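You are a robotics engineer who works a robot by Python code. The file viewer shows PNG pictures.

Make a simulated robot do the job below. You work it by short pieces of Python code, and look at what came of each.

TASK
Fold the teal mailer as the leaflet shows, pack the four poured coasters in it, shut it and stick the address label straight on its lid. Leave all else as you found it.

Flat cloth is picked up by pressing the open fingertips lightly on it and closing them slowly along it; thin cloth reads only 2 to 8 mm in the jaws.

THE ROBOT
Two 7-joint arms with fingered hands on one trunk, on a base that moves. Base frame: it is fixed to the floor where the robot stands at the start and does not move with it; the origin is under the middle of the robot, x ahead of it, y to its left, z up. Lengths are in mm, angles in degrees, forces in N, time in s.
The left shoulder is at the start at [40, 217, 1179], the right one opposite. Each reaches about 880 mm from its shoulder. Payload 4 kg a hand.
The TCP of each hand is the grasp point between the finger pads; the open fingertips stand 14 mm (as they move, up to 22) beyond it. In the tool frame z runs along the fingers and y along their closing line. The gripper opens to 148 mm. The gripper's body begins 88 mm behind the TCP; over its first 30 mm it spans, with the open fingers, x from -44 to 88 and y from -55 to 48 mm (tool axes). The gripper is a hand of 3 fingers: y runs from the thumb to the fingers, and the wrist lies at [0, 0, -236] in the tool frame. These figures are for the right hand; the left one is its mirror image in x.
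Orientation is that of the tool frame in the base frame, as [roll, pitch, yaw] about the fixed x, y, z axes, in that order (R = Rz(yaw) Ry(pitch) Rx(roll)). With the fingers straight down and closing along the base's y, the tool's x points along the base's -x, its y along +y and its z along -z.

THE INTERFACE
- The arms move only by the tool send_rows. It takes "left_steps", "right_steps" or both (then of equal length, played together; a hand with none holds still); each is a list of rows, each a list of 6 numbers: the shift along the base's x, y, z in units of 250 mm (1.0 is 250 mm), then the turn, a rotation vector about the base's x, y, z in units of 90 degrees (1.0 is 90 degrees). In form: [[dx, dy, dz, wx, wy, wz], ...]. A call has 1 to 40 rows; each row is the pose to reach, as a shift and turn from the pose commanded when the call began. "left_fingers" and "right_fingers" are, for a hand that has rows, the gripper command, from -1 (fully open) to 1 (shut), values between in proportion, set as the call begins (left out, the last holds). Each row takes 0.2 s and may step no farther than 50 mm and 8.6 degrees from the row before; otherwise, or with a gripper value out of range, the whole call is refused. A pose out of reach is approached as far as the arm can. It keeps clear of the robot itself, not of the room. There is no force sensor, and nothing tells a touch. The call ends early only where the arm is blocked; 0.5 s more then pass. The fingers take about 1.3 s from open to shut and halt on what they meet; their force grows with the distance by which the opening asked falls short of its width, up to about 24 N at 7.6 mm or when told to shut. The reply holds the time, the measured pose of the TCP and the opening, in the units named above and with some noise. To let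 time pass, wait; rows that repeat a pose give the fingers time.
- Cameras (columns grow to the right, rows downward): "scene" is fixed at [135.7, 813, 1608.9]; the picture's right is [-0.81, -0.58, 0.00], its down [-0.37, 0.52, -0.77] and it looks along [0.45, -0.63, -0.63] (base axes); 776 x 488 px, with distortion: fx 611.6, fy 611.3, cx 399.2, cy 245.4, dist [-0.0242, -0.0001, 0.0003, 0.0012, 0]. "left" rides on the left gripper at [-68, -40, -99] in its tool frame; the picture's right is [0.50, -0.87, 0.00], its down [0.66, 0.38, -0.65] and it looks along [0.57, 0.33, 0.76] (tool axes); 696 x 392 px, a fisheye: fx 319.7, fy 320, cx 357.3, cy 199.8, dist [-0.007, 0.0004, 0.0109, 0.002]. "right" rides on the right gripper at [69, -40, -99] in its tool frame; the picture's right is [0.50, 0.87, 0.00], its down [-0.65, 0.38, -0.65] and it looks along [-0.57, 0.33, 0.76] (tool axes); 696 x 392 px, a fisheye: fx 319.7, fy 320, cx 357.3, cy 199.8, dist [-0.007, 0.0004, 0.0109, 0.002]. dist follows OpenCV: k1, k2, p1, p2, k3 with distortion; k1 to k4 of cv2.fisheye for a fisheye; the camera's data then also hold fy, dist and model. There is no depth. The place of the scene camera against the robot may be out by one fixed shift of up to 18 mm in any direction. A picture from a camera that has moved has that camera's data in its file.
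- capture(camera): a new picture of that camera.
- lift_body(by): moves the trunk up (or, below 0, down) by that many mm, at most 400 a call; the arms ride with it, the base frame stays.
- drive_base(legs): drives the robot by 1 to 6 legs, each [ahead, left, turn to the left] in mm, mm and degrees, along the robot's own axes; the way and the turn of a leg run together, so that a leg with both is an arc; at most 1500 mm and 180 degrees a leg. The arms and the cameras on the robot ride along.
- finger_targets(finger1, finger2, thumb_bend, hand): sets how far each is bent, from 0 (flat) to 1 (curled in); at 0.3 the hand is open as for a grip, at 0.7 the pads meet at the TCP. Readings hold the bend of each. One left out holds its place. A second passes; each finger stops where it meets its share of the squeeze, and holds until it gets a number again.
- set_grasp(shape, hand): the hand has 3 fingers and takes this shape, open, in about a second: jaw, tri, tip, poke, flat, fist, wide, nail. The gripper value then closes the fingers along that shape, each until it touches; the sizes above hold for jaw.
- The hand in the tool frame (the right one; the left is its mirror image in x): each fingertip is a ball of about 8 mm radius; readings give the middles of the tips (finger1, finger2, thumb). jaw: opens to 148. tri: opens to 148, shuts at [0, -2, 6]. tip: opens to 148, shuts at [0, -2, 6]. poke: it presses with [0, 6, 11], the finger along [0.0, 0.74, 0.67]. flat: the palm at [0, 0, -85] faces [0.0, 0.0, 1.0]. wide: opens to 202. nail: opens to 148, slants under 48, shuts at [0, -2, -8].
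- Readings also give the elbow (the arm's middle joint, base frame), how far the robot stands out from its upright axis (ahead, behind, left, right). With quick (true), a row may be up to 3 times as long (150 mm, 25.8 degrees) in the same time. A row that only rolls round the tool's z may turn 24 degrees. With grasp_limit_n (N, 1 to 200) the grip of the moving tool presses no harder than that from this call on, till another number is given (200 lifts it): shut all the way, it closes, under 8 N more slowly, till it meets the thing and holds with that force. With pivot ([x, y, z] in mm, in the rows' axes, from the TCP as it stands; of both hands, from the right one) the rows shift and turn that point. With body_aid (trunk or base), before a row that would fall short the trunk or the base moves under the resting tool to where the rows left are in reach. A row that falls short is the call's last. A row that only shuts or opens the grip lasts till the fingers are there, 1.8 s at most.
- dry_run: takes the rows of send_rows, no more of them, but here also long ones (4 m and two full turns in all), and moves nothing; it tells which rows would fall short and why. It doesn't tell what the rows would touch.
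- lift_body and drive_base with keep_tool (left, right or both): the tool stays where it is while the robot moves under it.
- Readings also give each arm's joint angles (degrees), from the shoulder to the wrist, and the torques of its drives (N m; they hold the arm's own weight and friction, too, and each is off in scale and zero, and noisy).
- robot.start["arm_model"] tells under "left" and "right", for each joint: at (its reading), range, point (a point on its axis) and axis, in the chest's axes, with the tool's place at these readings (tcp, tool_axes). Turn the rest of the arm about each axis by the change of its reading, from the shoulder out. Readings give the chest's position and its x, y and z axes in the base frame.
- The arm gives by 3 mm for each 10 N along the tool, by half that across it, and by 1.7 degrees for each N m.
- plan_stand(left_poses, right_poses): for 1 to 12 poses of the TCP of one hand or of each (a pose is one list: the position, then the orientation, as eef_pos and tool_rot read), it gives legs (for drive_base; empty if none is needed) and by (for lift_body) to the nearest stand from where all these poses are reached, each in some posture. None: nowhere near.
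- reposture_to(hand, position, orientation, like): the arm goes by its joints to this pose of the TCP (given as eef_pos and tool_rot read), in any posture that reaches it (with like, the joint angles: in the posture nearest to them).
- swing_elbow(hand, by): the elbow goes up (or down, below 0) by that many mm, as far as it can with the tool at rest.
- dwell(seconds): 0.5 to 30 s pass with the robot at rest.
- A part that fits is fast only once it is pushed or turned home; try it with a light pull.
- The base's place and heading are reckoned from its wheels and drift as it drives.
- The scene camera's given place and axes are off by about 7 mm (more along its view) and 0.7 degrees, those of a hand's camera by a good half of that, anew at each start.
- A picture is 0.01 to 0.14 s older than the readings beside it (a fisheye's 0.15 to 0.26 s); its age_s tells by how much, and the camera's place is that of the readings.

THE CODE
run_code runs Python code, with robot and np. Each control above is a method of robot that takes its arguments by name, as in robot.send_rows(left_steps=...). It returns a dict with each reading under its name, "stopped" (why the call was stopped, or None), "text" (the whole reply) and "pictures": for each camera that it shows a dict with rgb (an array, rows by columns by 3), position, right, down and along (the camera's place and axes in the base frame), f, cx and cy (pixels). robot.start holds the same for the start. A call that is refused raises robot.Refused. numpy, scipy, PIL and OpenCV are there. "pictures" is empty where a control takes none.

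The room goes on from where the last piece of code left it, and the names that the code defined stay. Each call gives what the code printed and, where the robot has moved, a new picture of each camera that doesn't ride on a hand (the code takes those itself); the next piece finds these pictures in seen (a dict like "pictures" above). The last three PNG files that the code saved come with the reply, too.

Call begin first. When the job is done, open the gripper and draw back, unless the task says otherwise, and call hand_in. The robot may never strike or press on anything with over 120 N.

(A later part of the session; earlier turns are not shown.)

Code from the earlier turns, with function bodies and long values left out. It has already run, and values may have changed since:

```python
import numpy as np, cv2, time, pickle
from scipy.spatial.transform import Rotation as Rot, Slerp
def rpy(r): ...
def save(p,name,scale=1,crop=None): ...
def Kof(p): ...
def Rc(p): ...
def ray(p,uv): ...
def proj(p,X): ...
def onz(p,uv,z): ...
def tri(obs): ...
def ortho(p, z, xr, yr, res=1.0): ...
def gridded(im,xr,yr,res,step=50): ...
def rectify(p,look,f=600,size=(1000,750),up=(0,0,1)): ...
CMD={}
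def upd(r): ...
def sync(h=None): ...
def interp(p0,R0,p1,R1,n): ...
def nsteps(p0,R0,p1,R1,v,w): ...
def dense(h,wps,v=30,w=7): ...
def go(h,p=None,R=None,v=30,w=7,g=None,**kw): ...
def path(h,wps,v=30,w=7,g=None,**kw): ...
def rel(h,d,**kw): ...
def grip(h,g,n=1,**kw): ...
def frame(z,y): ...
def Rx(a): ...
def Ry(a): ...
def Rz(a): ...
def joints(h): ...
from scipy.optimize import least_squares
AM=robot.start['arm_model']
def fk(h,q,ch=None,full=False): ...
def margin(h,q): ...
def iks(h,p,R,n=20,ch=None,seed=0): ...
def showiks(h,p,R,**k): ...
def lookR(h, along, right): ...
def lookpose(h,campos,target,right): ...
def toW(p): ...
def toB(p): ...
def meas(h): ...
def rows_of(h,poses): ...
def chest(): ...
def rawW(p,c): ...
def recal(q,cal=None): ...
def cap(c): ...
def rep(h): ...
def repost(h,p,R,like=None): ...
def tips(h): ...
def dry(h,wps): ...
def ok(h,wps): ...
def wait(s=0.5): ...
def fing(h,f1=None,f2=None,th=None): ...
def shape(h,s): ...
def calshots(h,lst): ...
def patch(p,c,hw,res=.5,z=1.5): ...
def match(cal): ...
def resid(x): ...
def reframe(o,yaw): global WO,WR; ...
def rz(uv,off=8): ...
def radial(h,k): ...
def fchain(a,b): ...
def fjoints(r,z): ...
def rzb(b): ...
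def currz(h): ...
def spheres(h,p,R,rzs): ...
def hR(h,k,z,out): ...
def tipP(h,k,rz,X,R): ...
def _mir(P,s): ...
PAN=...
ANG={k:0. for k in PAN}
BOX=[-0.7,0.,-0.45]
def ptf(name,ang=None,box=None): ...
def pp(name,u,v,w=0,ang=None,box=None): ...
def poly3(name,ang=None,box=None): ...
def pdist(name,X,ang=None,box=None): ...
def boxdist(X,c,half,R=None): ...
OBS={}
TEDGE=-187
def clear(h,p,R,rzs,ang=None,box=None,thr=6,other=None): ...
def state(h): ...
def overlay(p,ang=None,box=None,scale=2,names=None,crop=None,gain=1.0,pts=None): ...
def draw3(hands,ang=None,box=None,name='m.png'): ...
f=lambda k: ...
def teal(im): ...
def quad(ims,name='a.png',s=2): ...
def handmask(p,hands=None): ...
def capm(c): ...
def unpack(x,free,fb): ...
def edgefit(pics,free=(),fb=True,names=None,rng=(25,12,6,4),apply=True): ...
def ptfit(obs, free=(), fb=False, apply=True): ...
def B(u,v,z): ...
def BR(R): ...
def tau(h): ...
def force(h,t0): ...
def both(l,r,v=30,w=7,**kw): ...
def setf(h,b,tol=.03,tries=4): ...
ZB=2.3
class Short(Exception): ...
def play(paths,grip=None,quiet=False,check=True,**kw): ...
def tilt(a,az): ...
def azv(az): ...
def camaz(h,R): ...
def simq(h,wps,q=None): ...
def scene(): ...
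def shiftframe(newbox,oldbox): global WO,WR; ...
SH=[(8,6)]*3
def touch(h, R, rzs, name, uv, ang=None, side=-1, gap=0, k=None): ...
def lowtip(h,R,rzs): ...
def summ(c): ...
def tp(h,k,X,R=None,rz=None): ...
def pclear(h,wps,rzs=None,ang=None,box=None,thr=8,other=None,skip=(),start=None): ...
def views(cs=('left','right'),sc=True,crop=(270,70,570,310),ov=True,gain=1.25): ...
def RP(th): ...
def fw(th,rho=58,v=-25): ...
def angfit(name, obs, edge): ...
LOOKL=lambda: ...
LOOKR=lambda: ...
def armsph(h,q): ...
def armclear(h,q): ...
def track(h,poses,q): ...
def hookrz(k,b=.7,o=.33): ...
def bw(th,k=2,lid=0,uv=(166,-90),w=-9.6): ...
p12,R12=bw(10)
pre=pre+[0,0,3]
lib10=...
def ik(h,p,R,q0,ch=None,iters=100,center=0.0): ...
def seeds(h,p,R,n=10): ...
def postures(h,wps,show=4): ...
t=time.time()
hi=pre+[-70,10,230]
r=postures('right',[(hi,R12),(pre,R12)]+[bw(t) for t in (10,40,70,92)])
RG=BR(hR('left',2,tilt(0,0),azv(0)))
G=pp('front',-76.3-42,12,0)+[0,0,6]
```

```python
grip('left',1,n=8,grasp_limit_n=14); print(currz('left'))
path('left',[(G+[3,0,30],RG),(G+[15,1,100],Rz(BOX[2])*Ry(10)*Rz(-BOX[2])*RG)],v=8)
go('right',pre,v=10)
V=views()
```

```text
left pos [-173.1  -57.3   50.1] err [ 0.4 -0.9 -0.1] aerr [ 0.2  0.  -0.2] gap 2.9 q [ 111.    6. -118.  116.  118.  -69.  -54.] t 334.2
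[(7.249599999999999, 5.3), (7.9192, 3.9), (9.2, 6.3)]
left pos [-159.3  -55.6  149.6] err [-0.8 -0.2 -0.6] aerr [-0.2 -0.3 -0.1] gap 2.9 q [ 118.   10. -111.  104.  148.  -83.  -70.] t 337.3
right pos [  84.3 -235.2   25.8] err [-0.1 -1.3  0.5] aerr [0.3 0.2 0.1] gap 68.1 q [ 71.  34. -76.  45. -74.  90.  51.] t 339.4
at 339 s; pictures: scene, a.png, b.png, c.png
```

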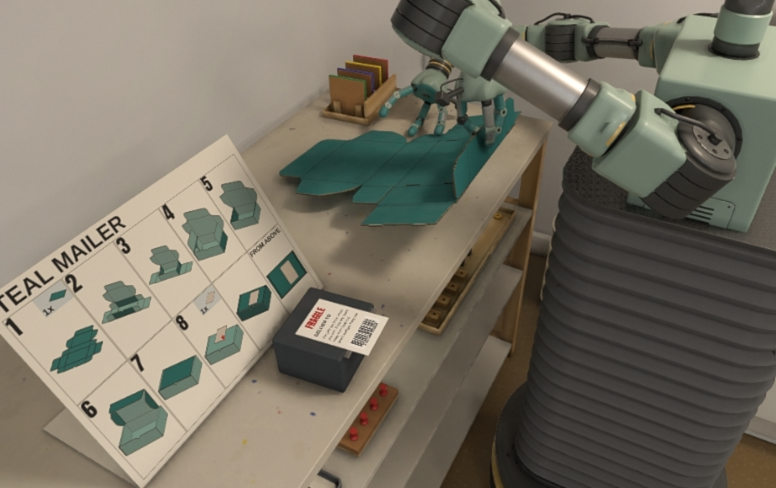

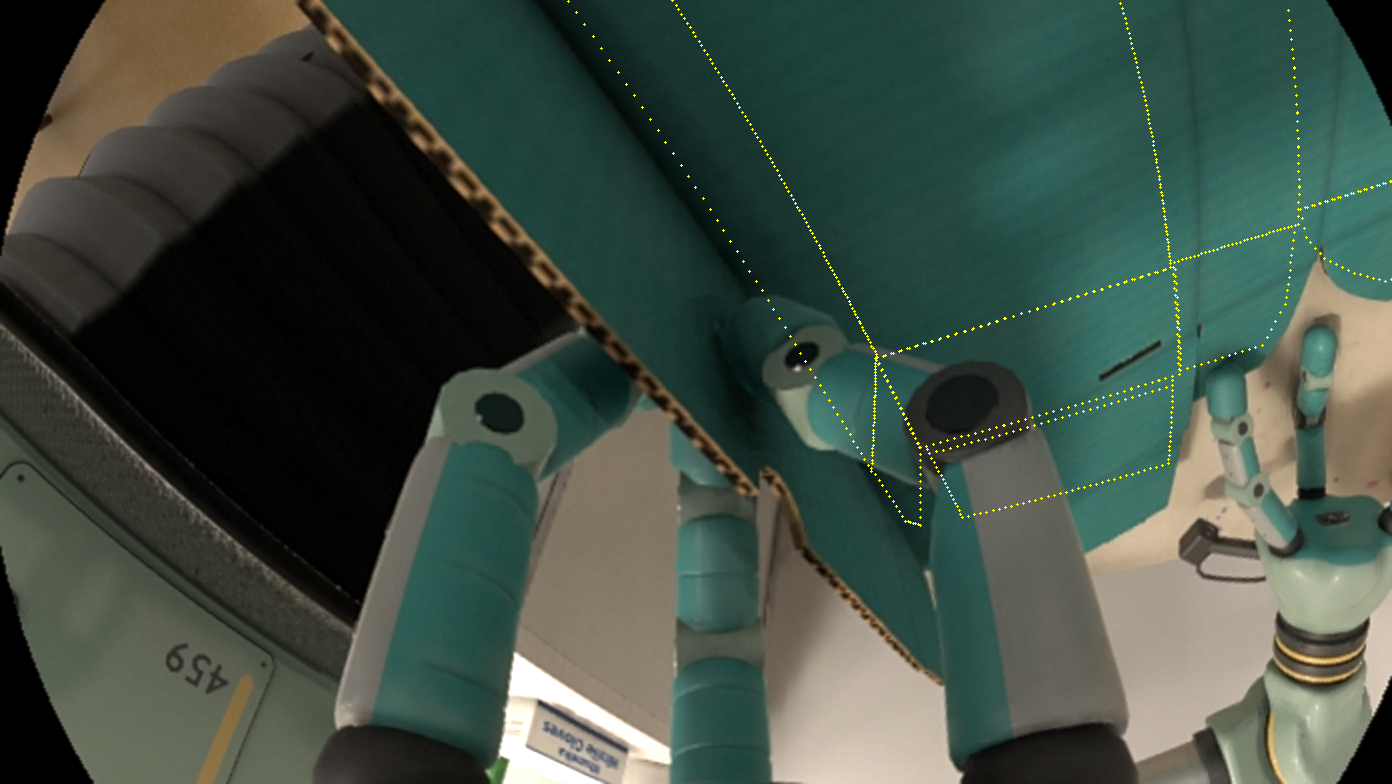

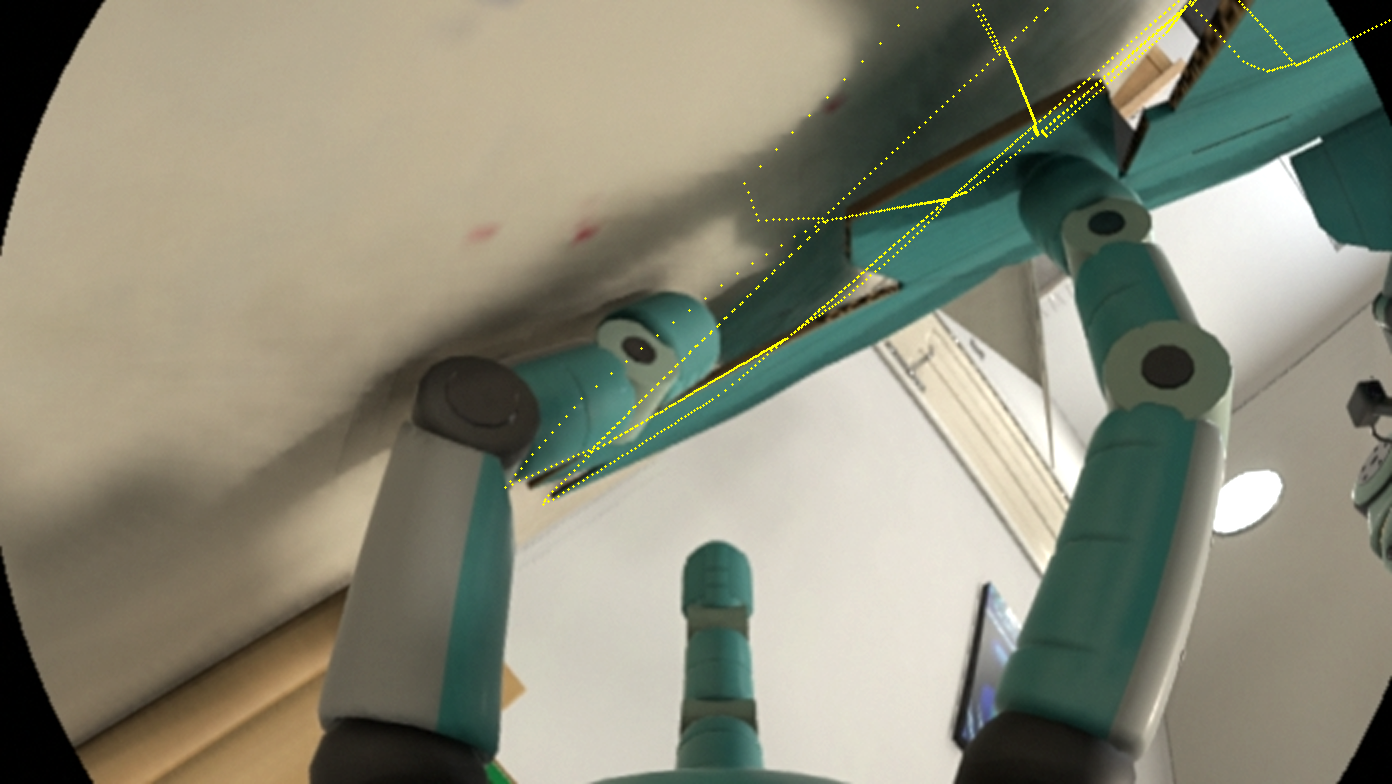

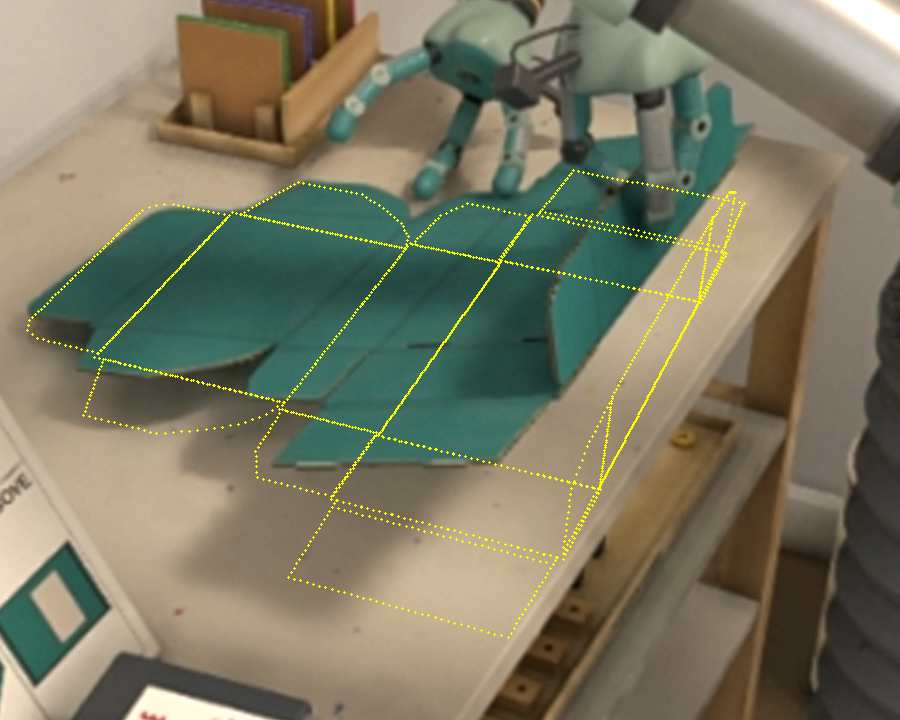

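```python
lib11 = r'''
def ptf(name,ang=None,box=None):
    ang=ANG if ang is None else ang; box=BOX if box is None else box
    par,pt,ax,_=PAN[name]
    if par is None:
        b=list(box)+[0]*(6-len(box))
        return Rot.from_euler('xyz',[b[4],b[5],b[2]],degrees=True).as_matrix(),np.array([b[0],b[1],ZB+b[3]])
    R,t=ptf(par,ang,box); Ri=Rot.from_rotvec(np.array(ax,float)*np.radians(ang.get(name,ANG[name]))).as_matrix(); c=np.array([pt[0],pt[1],0.])
    return R@Ri, t+R@(c-Ri@c)
def fit6(obs,free=(),nb=6,prior=30):
    b0=(list(BOX)+[0]*6)[:max(nb,3)]
    x0=np.array(b0[:nb]+[ANG[n] for n in free],float)
    def un(x):
        ang=dict(ANG); ang.update(zip(free,x[nb:])); return ang,(list(x[:nb]) if nb else list(BOX))
    def f(x):
        ang,box=un(x)
        return np.concatenate([proj(p,pp(n,*c,ang=ang,box=box))[0]-uv for p,uv,n,c in obs]+[(x-x0)/np.r_[[100]*nb,[prior]*len(free)]])
    s=least_squares(f,x0,loss='soft_l1'); ang,box=un(s.x)
    print('box',np.round(box,1),{n:round(float(ang[n]),1) for n in free},'res',s.fun[:2*len(obs)])
    return {k:float(v) for k,v in ang.items()},[float(b) for b in box]
def px2(u,v): return (np.array([u,v])+.5)/2-.5
def px3(u,v,o=(270,70)): return (np.array([u,v])+.5)/3-.5+o
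'''
open('lib11.py','w').write(lib11); exec(lib11)
s_,r_,l_=V['scene'],V['right'],V['left']
obs=[(s_,px3(497,461),'inL',(-70.5,268)),(s_,px3(276,464),'inL',(70.5,268)),(s_,px3(250,386),'beL',(131,187.5)),(s_,px3(80,368),'dustL',(270,170)),(s_,px3(560,397),'feL',(-78.5,187.5)),(s_,px3(753,125),'inR',(-70.5,-268)),
(r_,px2(848,222),'beR',(131,-187.5)),(r_,px2(1100,80),'beR',(78.5,-187.5)),(r_,px2(900,285),'back',(150,-110)),(l_,px2(1321,250),'back',(150,-110)),(l_,px2(1130,361),'floor',(40,-111.5))]
an,bx=fit6(obs,['back','lid','front'],prior=5)
for uv in [(166,-90),(166,-138),(140,-170)]: print(pp('lid',*uv,ang=an,box=bx))
print(tips('right'))
overlay(r_,an,bx).save('a.png'); overlay(s_,an,bx,scale=3,crop=(270,70,570,310)).save('c.png')
```

```text
box [-93.  -63.    5.4  72.3   7.2  16.5] {'back': 9.4, 'lid': -4.1, 'front': 86.9} res [ 0.9 -0.4  0.  -0.2 -0.2  1.9 -0.3 -0.1 -0.1 -2.1  0.2  2.9 -0.3 13.9  2.4 -0.4 -1.8 -0.6  0.4 -0.4 -0.9 -7.1]
[  73.6 -138.6   29.8]
[  76.4 -186.2   24.1]
[  52.9 -220.    25.3]
[[   9.7 -213.1   43.7]
 [ 142.1 -204.2   63.7]
 [  86.3 -235.    15.8]]
at 339 s; pictures: a.png, c.png
```

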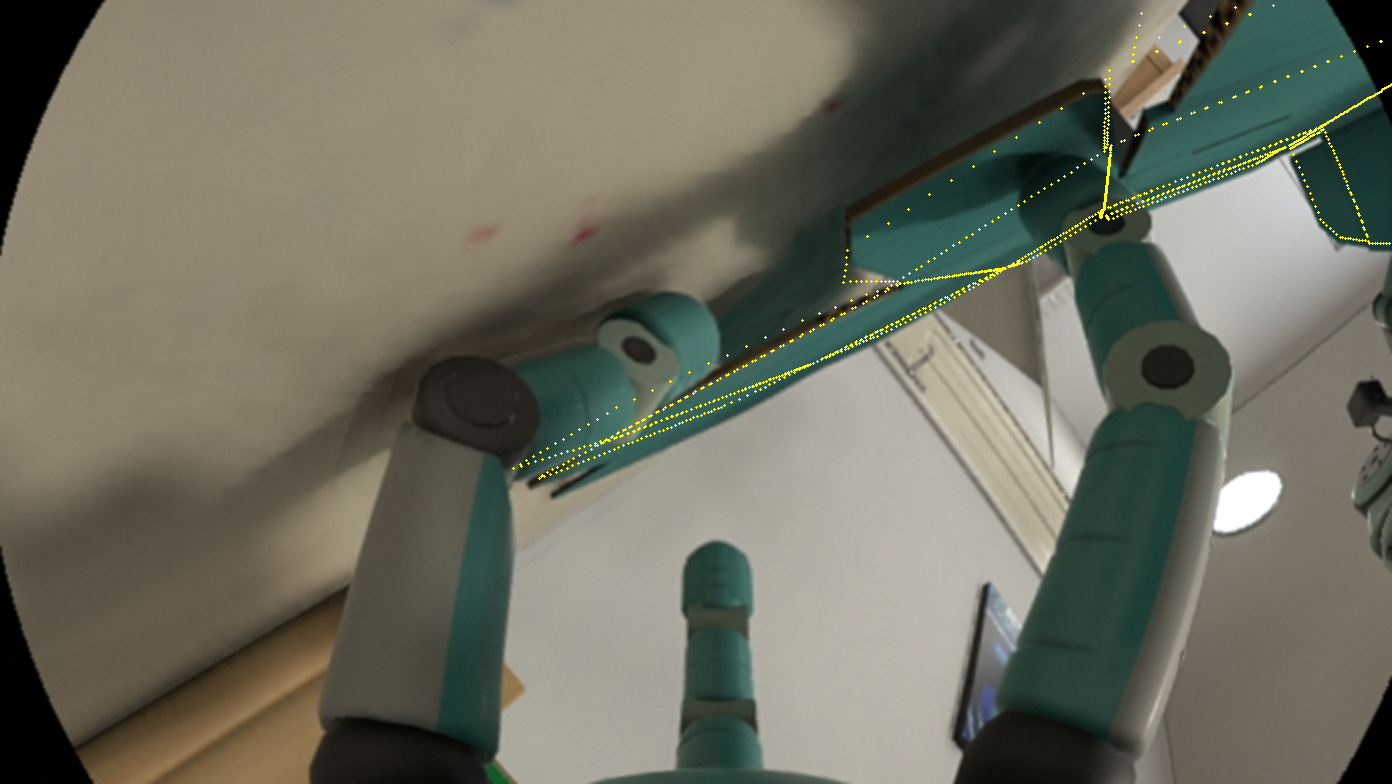

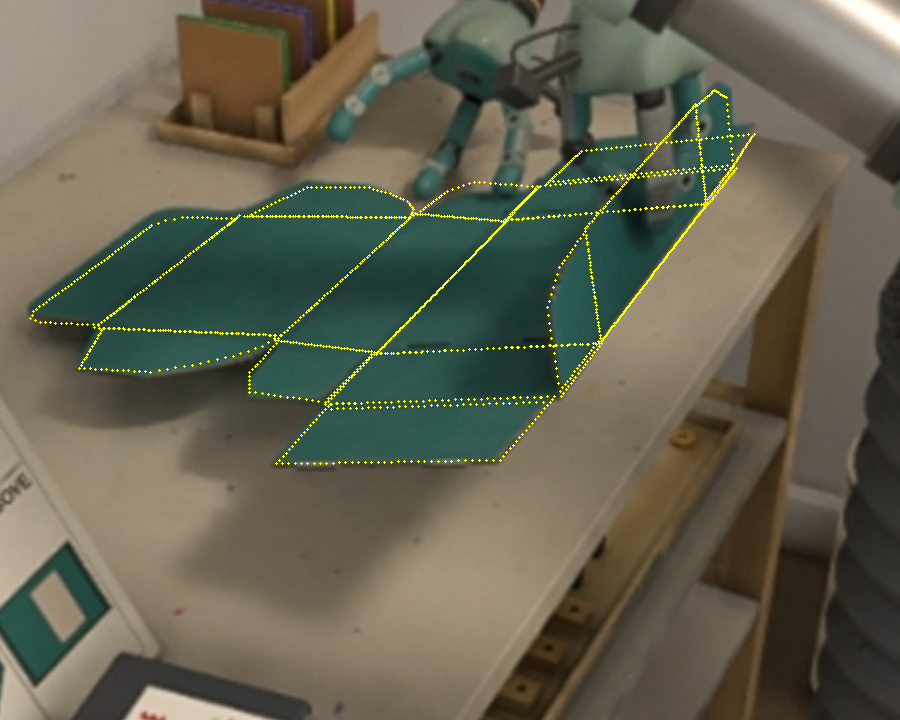

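```python
setf('right',(.12,.3,None))
RI=Rz(BOX[2])*Ry(4)*hR('right',2,tilt(54,90),[0,0,-1])
go('right',*tp('right',2,[84,-232,14],RI),v=8,w=3)
V=views(cs=('right',),ov=False)
```

```text
right fingers [101.6  -5.9  82.4   6.2   8.3   6. ]
right pos [  88.9 -232.8   24.2] err [ 4.1 -0.9 -0. ] aerr [ 0.5 -2.6  0. ] gap 91.8 q [ 77.  19. -90.  10. -75. 115.  34.] t 342.7
at 343 s; pictures: scene, a.png, c.png
```

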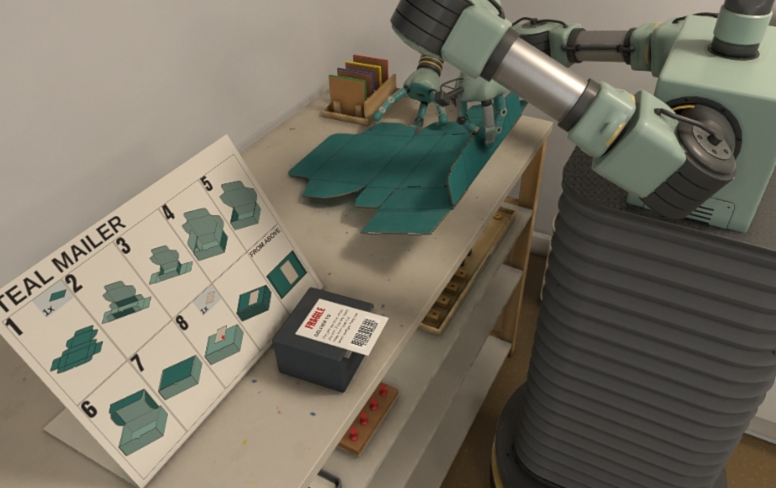

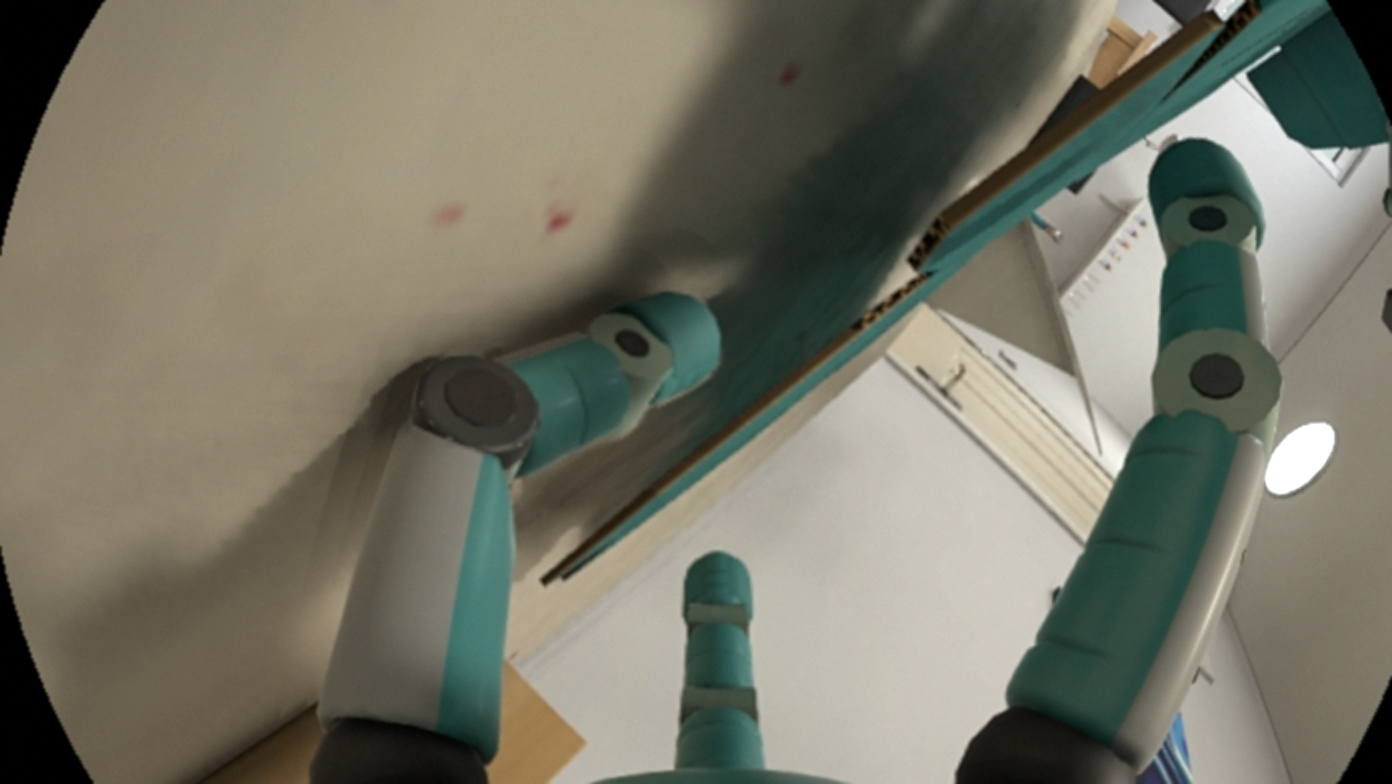

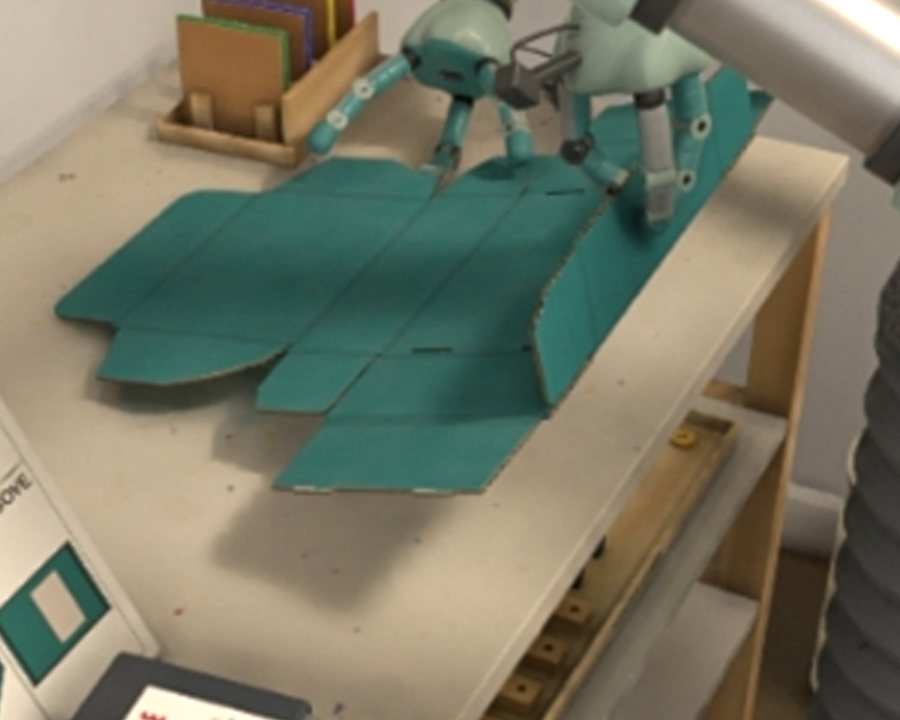

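```python
s_,r_=V['scene'],V['right']
obs=[(s_,px3(482,491),'inL',(-70.5,268)),(s_,px3(276,488),'inL',(70.5,268)),(s_,px3(258,393),'beL',(131,187.5)),(s_,px3(99,378),'dustL',(270,170)),(s_,px3(549,407),'feL',(-78.5,187.5)),(s_,px3(772,93),'inR',(-70.5,-268)),(s_,px3(440,195),'back',(150,-110)),(s_,px3(330,158),'dustR',(270,-170)),
(r_,px2(943,220),'beR',(131,-187.5)),(r_,px2(1215,18),'beR',(78.5,-187.5)),(r_,px2(930,277),'back',(150,-110))]
an,bx=fit6(obs,['back','lid','front'],prior=5)
Xh=pp('lid',166,-88,ang=an,box=bx); print(Xh)
RI=Rz(BOX[2])*Ry(-3)*hR('right',2,tilt(54,90),[0,0,-1])
w=tp('right',2,[Xh[0]+2,Xh[1],17],RI)
print(pclear('right',[w],ang=an,box=bx,thr=10), dry('right',[w]))
```

```text
box [-95.2 -65.8   1.6  79.2   0.8  17.6] {'back': 4.2, 'lid': 2.6, 'front': 87.0} res [ 0.7 -0.5 -1.2 -0.6 -1.4  5.4 -2.1 -0.1 -0.   0.5  0.5 -0.2 -4.1  1.6 -1.1  0.9 -0.6  5.8  0.6 -0.9  1.  -4.9]
[  67.1 -149.3   37.1]
{'table': (3.2, 'f2_2'), 'beR': (-6.0, 'cam'), 'dustR': (-1.0, 'f2_0'), 'floor': (-0.3, 'f0_tip'), 'back': (0.9, 'f0_tip'), 'sideR': (0.8, 'cam'), 'inR': (0.7, 'cam'), 'stripR': (1.3, 'cam')} every row is in reach
at 343 s; pictures: scene
```

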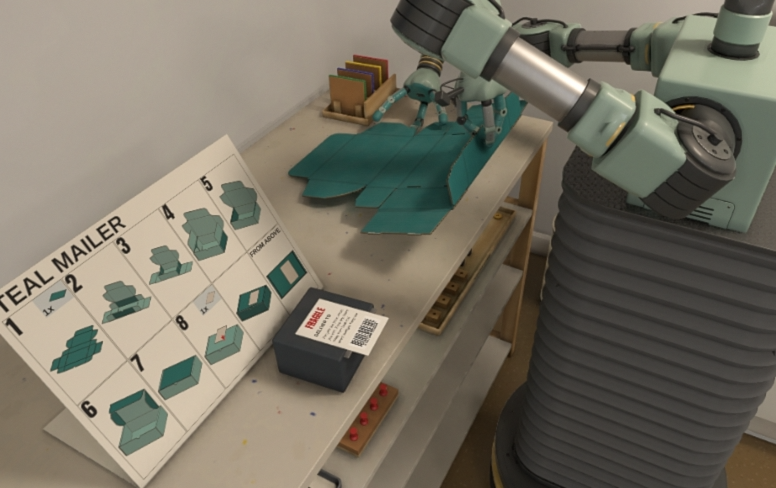

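```python
go('right',*tp('right',2,[76,-185,19],RI),v=8,w=3)
both([(G+[10,1,72],Rz(BOX[2])*Ry(6)*Rz(-BOX[2])*RG)],[tp('right',2,[70,-175,17],RI)],v=8)
go('right',*tp('right',2,[73,-146,15],RI),v=8,w=3)
path('left',[(G+[3,0,30],RG),(G+[-2,0,1],RG)],v=8)
V=views(ov=True)
```

```text
right pos [  74.7 -185.6   29.8] err [-0.8 -0.6  0.6] aerr [ 0.2 -2.3  0.1] gap 91.8 q [ 72.  32. -77.  51. -74.  86.  62.] t 344.5
left pos [-163.4  -55.8  121.1] err [ 0.  -0.4 -1.1] aerr [ 0.  -0.1 -0.3] gap 2.3 q [ 116.   10. -112.  109.  138.  -78.  -65.] t 345.9
right pos [  68.4 -175.7   26.9] err [-1.  -0.7 -0.3] aerr [ 0.2 -2.3  0.1] gap 91.9 q [ 71.  33. -77.  55. -74.  83.  65.] t 345.9
right pos [  71.8 -144.7   25.6] err [-0.6  1.3  0.4] aerr [ 0.2 -2.2  0.1] gap 91.9 q [ 71.  30. -77.  55. -75.  80.  69.] t 347.2
left pos [-175.3  -56.3   51.2] err [ 0.1  0.1 -0. ] aerr [ 0.1 -0.3 -0.2] gap 2.5 q [ 112.    6. -118.  116.  118.  -68.  -54.] t 349.8
at 350 s; pictures: scene, a.png, b.png, c.png
```

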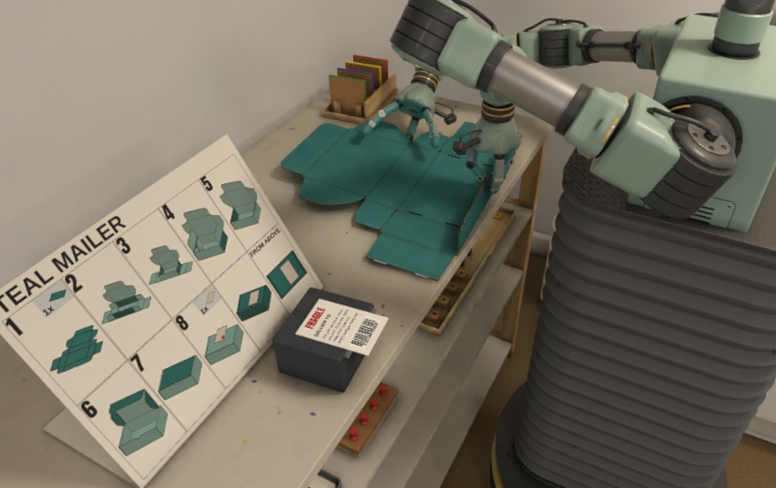

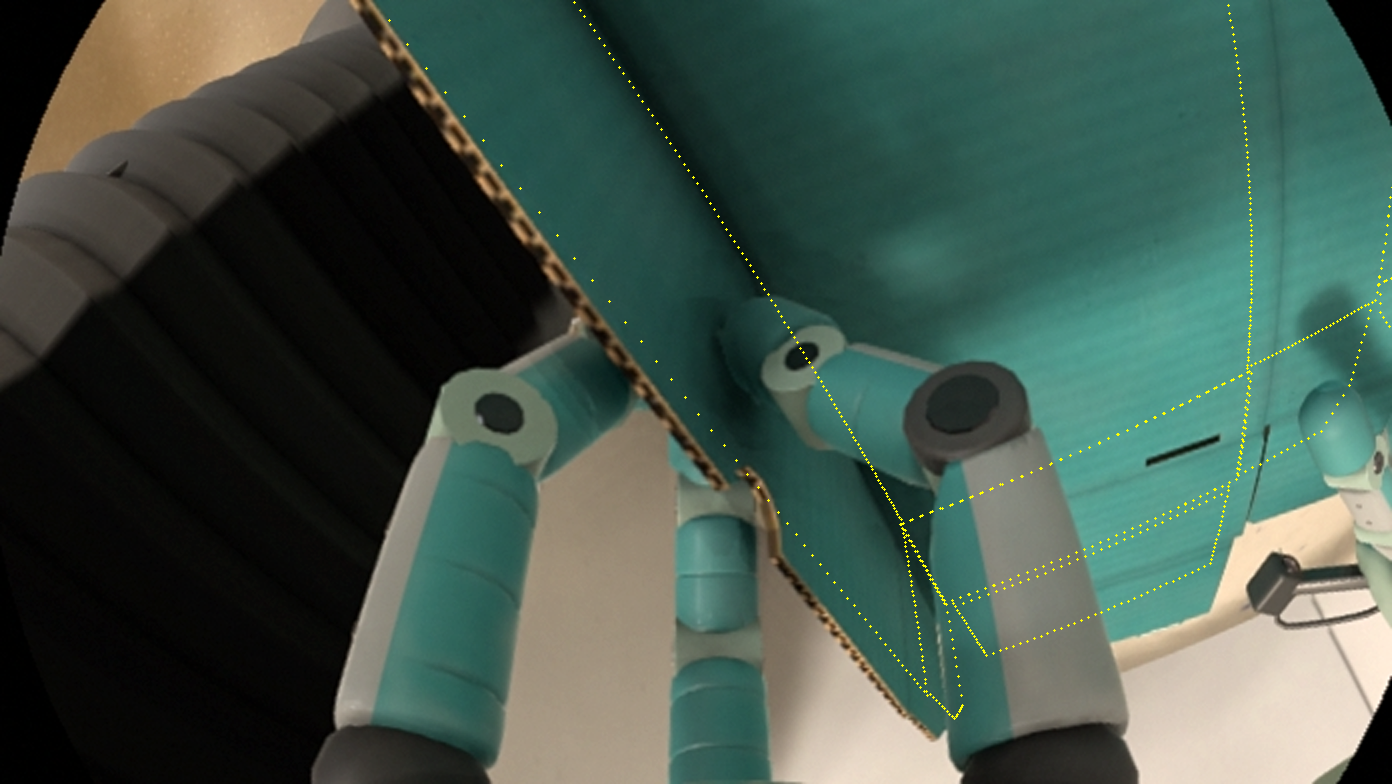

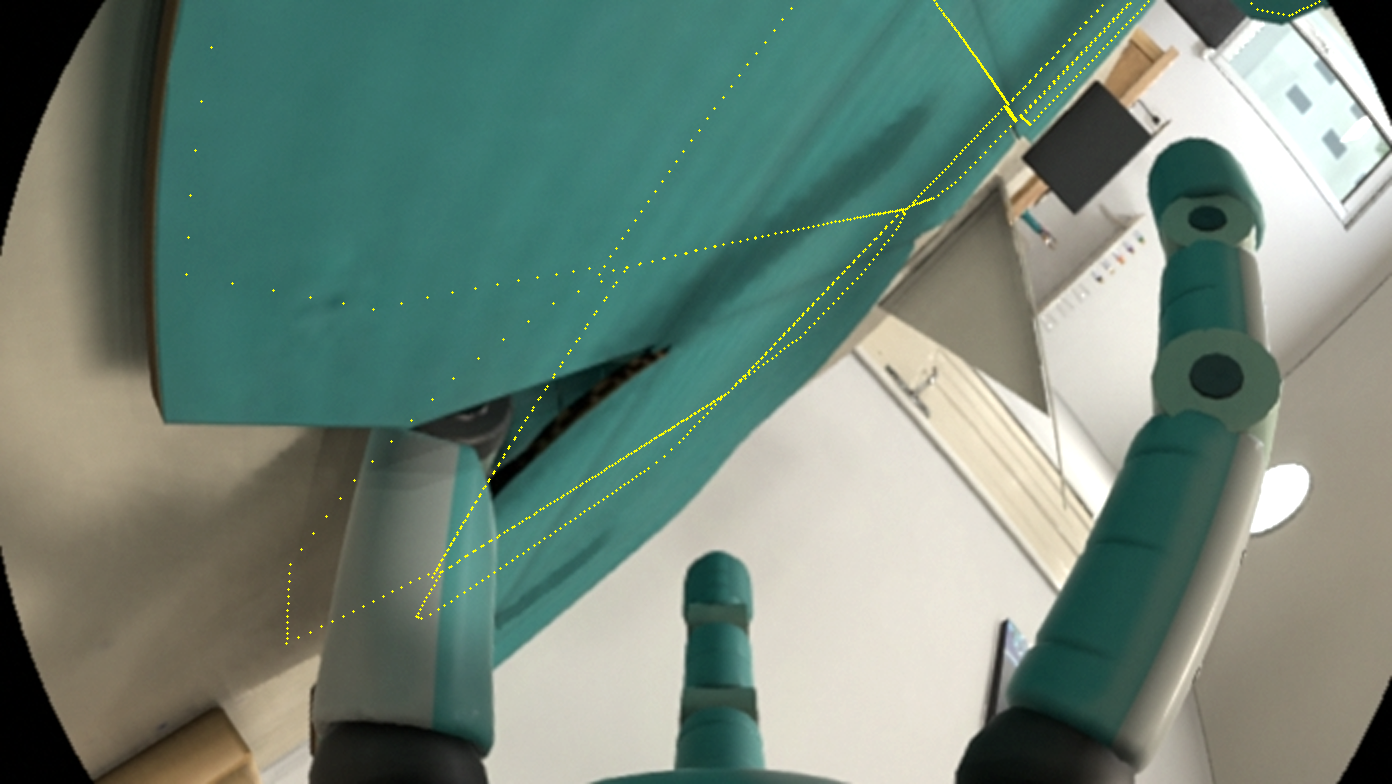

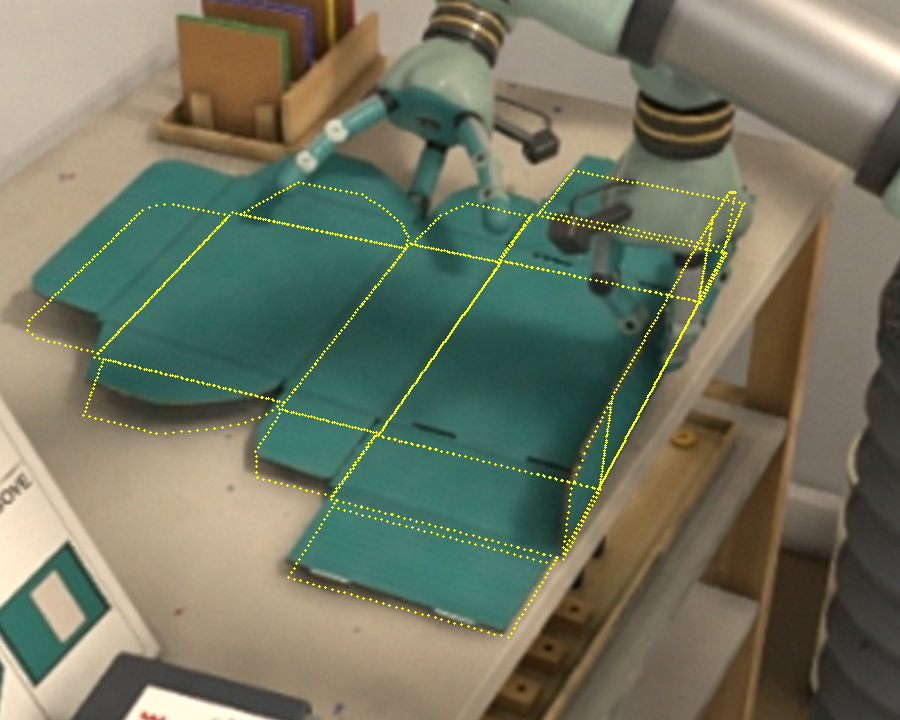

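```python
CMD['right']=(CMD['right'][0],meas('right')[1])
grip('left',0.2,n=6,grasp_limit_n=200); go('left',G+[0,0,70],v=20,quiet=True)
BOX[:]=[-96,-63,4]
for az in (100,150,200,240):
    RL=BR(hR('left',0,tilt(30,-75),azv(az)))
    pL=B(12,35,12.3)-lowtip('left',RL,SH)
    print(az,camaz('left',RL),summ(clear('left',pL,RL,SH,{'back':95,'lid':10},thr=15,other=('right',*bw(95),hookrz(2)))),dry('left',[(pL+[0,0,80],RL),(pL,RL)]))
```

```text
left pos [-176.2  -56.5   50.2] err [-0.7 -0.  -1. ] aerr [ 0.1 -0.2 -0.2] gap 58.5 q [ 112.    6. -118.  117.  118.  -68.  -54.] t 353.2
100 40 {'floor': (1.0, 'f0_tip'), 'back': (4.9, 'cam'), 'lid': (2.1, 'wrist'), 'tuck': (4.7, 'wrist'), 'beL': (2.4, 'cam'), 'dustL': (-20.2, 'cam'), 'table': (4.3, 'f0_tip')} every row is in reach
150 96 {'floor': (1.0, 'f0_tip'), 'lid': (-0.5, 'wrist'), 'tuck': (2.8, 'wrist'), 'dustL': (-8.3, 'wrist'), 'table': (4.3, 'f0_tip')} every row is in reach
200 147 {'floor': (1.0, 'f2_tip'), 'front': (-1.7, 'cam'), 'lid': (4.5, 'wrist'), 'tuck': (7.0, 'wrist'), 'feL': (-7.0, 'cam'), 'dustL': (0.1, 'wrist'), 'table': (4.3, 'f2_tip')} every row is in reach
240 -178 {'floor': (1.0, 'f2_tip'), 'front': (3.3, 'cam'), 'back': (13.7, 'f1_0'), 'lid': (0.6, 'wrist'), 'tuck': (3.3, 'wrist'), 'dustL': (-4.8, 'wrist'), 'table': (4.3, 'f2_tip')} every row is in reach
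at 355 s; pictures: scene
```

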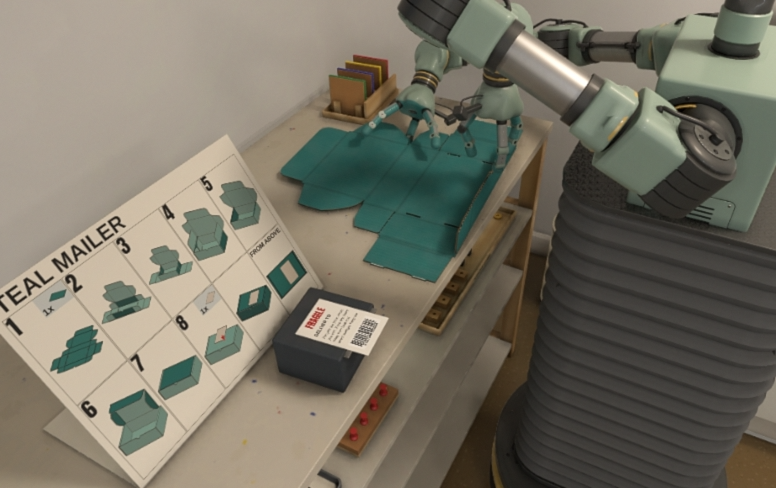

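```python
lib12 = r'''
def mind(h,p,R,rzs,states,ignore=(),others=(),tipfree=('floor','table')):
    X,r,nm=spheres(h,p,R,rzs); best=(1e9,'')
    low=np.array([m[0]=='f' and (m.endswith('tip') or m.endswith('_2')) for m in nm]); mid=np.array([m.endswith('_1') for m in nm])
    def add(n,d):
        nonlocal best
        if n in tipfree: d=np.where(low,np.where(d<-1.2,d*5,99),np.where(mid,d*4,d))
        i=d.argmin()
        if d[i]<best[0]: best=(round(float(d[i]),1),n+':'+nm[i])
    done=set()
    for ang in states:
        for n in PAN:
            if n in ignore: continue
            key=(n,)+tuple(np.round(poly3(n,ang),0).ravel())
            if key in done: continue
            done.add(key); add(n,pdist(n,X,ang)-r-1.4)
    add('table',boxdist(X,[TEDGE+300,200,-14],np.array([300,640,15]))-r)
    for n,(c,half,Ro) in OBS.items(): add(n,boxdist(X,c,np.array(half),Ro)-r-15)
    for o in others:
        X2,r2,_=spheres(*o); add('other',(np.linalg.norm(X[:,None]-X2[None],axis=-1)-r2[None]).min(1)-r-12)
    return best
def search(f,lo,hi,n=250,top=5,cap_=25,seed=0):
    rs=np.random.RandomState(seed); lo=np.array(lo,float); hi=np.array(hi,float)
    C=[]
    for i in range(n):
        x=lo+(hi-lo)*rs.rand(len(lo)); C.append((f(x),x))
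    C.sort(key=lambda c:-c[0][0]); out=[]
    for s,x in C[:top]:
        for it in range(40):
            y=np.clip(x+(hi-lo)*rs.randn(len(lo))*(.08 if it<20 else .03),lo,hi); t=f(y)
            if t[0]>s[0]: s,x=t,y
        out.append((s,x))
    out.sort(key=lambda c:-c[0][0])
    for s,x in out: print(s,x.round(0))
    return out
def holdpose(h,x,rzs=SH,z=12.3):
    R=BR(hR(h,1,tilt(x[2],x[3]),-azv(x[4])))
    return B(x[0],x[1],z)-lowtip(h,R,rzs),R
'''
open('lib12.py','w').write(lib12); exec(lib12)
t=time.time()
oth=[('right',*bw(t_),hookrz(2)) for t_ in (50,95)]
f=lambda x: mind('left',*holdpose('left',x),SH,[{'back':95,'lid':10}],others=oth)
o=search(f,[0,0,0,-120,30],[25,60,40,-20,200],n=150,top=4); print(time.time()-t)
```

```text
(26.4, 'lid:palm') [ 12.  21.  21. -20. 103.]
(25.0, 'dustL:wrist') [  5.  41.  28. -58.  92.]
(24.5, 'back:f2_1') [ 16.  28.  35. -52. 104.]
(23.2, 'back:f2_1') [ 24.  39.  39. -51. 114.]
3.355685234069824
at 355 s; pictures: none, as the robot has not moved
```

```python
pL,RL=holdpose('left',[16,28,32,-50,104])
go('left',pL+[0,0,80],RL,g=1,quiet=True); grip('left',1,n=5,quiet=True)
go('left',pL+[0,0,15],v=15,quiet=True); tl=tau('left'); go('left',pL+[0,0,-11],v=4); print(force('left',tl))
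path('right',[bw(t) for t in (14,20,25,30)],v=8,w=4)
setf('right',(.3,.3,None))
ANG['back']=28
V=views()
```

```text
left pos [-77.3 -34.6  18.5] err [-0.1 -1.5  8.4] aerr [-0.1 -0.4 -0. ] gap 0.1 q [  98.   26. -118.  124.   63.  -58.   -4.] t 367.7
[-0.1  2.  17.9]
right pos [  62.3 -142.3   47.7] err [-1.4 -0.1  0.2] aerr [ 0.3  0.1 -0.4] gap 93.9 q [ 65.  39. -70.  78. -78.  59.  68.] t 370.0
right fingers [82.4  4.7 82.4  6.2 10.7  8.2]
at 371 s; pictures: scene, a.png, b.png, c.png
```

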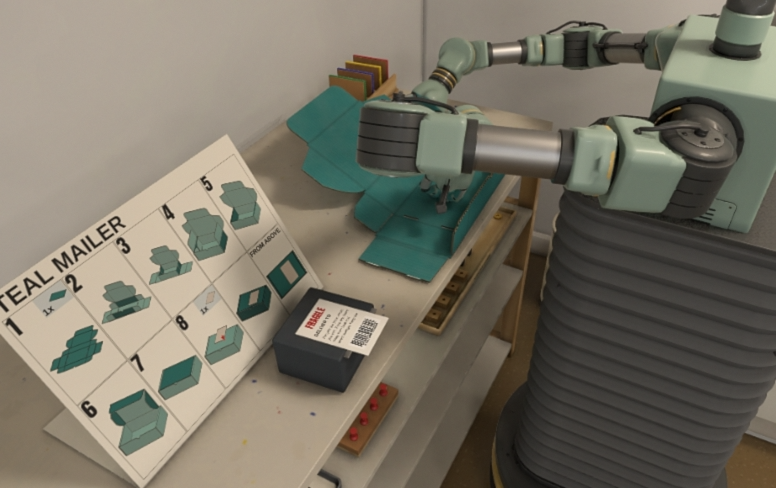

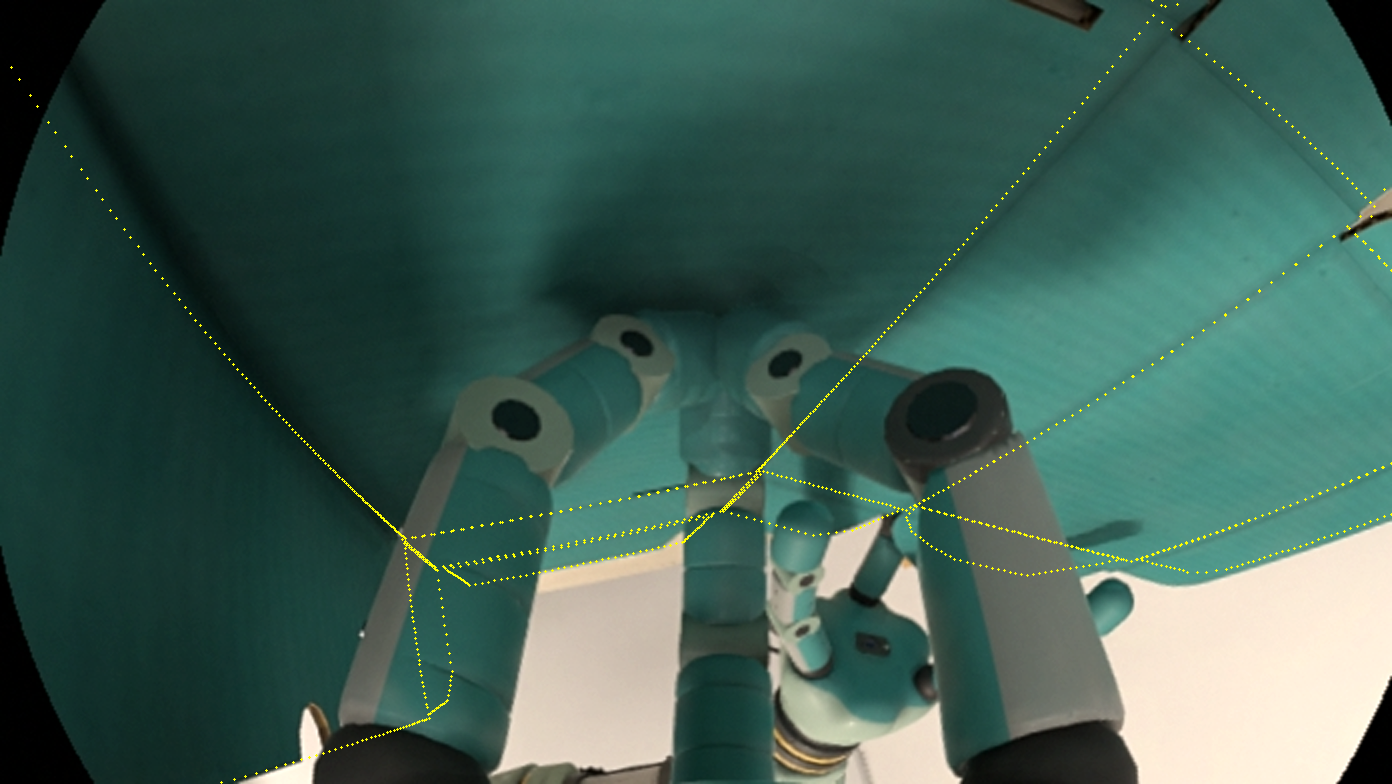

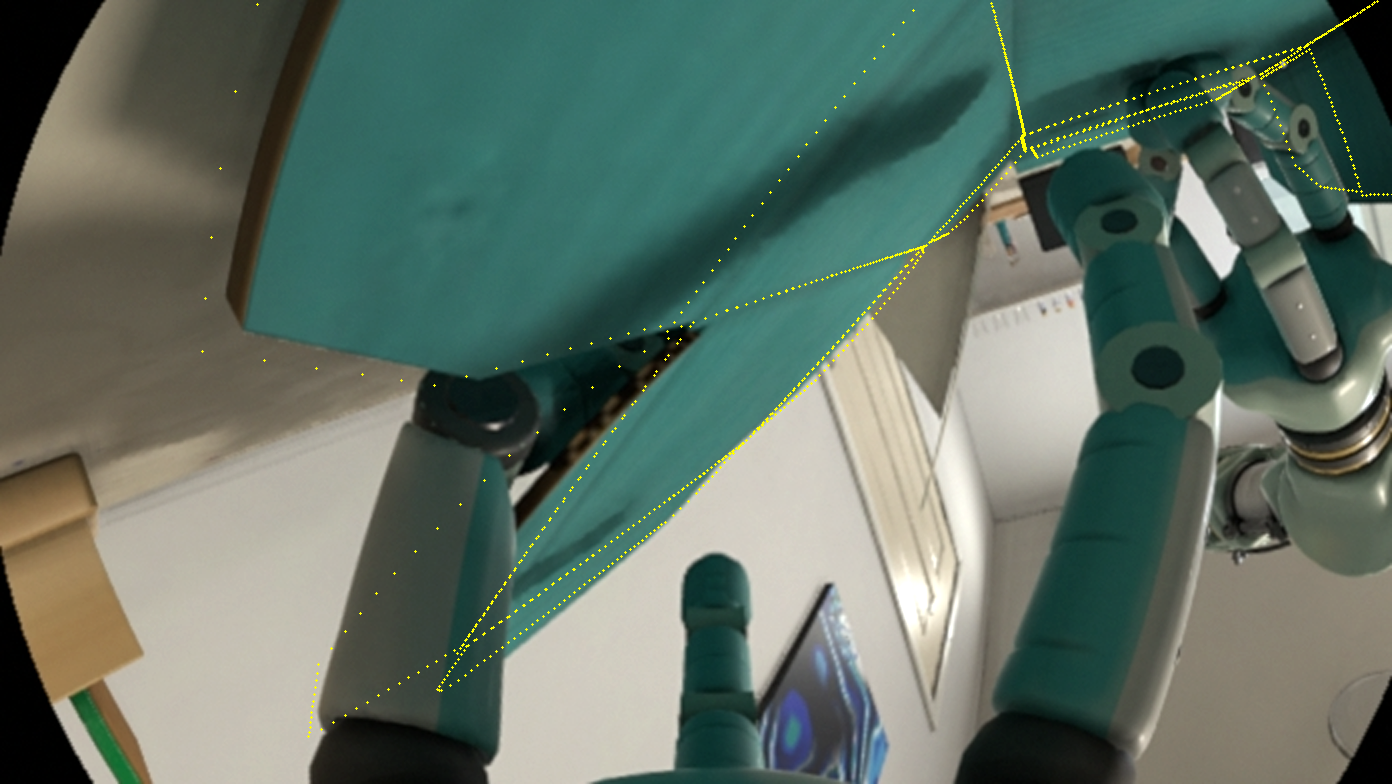

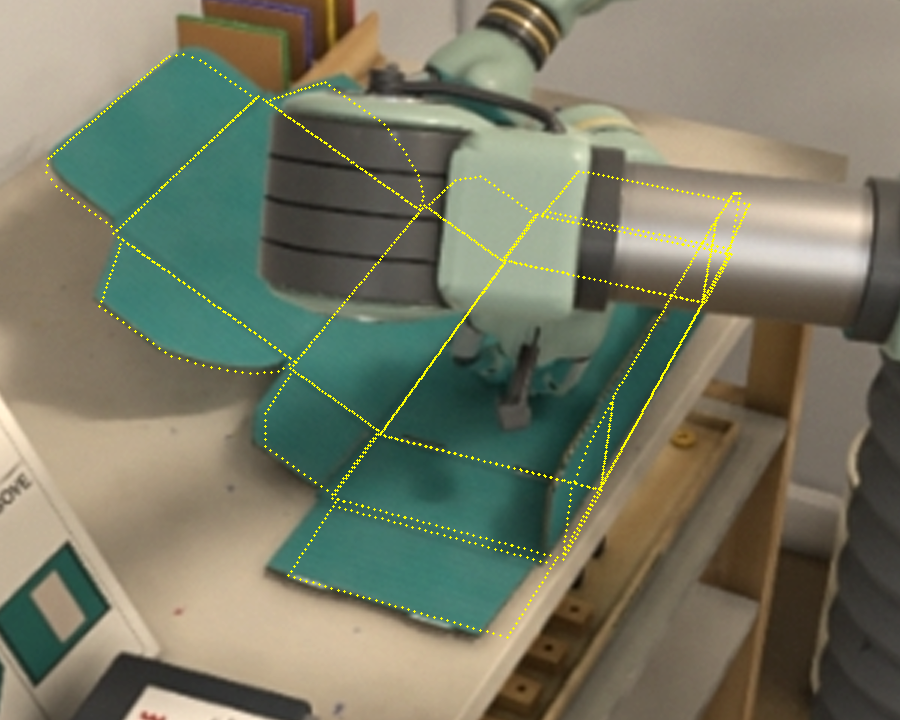

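```python
s_,r_,l_=V['scene'],V['right'],V['left']
obs=[(s_,px3(478,636),'inL',(-70.5,268)),(s_,px3(267,571),'inL',(70.5,268)),(l_,px2(1180,38),'floor',(77,116)),(l_,px2(1343,238),'back',(150,109)),(r_,px2(700,330),'back',(150,-109)),(r_,px2(235,297),'beR',(131,-187.5)),(s_,px3(100,300),'dustL',(270,170))]
an,bx=fit6(obs,['back','lid','beR'],nb=3)
BOX[:]=bx
W=[bw(t) for t in range(35,96,5)]
print(dry('right',W))
path('right',W[:6],v=8,w=4); print(currz('right'))
ANG['back']=55
V=views()
```

```text
box [-97.1 -57.2   0.5] {'back': 29.8, 'lid': -4.6, 'beR': -0.1} res [ -1.    1.5  -1.   -0.3  -0.2 -10.4   5.2  -0.8  13.2  -3.9  -0.8   0.4  -2.3  -0.4]
every row is in reach
right pos [  22.3 -146.2   80.8] err [-2.2  0.1  0.6] aerr [ 0.6 -0.2  0. ] gap 71.8 q [ 59.  51. -70. 103. -91.  32.  73.] t 373.8
[(81.4262, 6.1), (82.419, 6.2), (11.2, 7.0)]
at 374 s; pictures: scene, a.png, b.png, c.png
```

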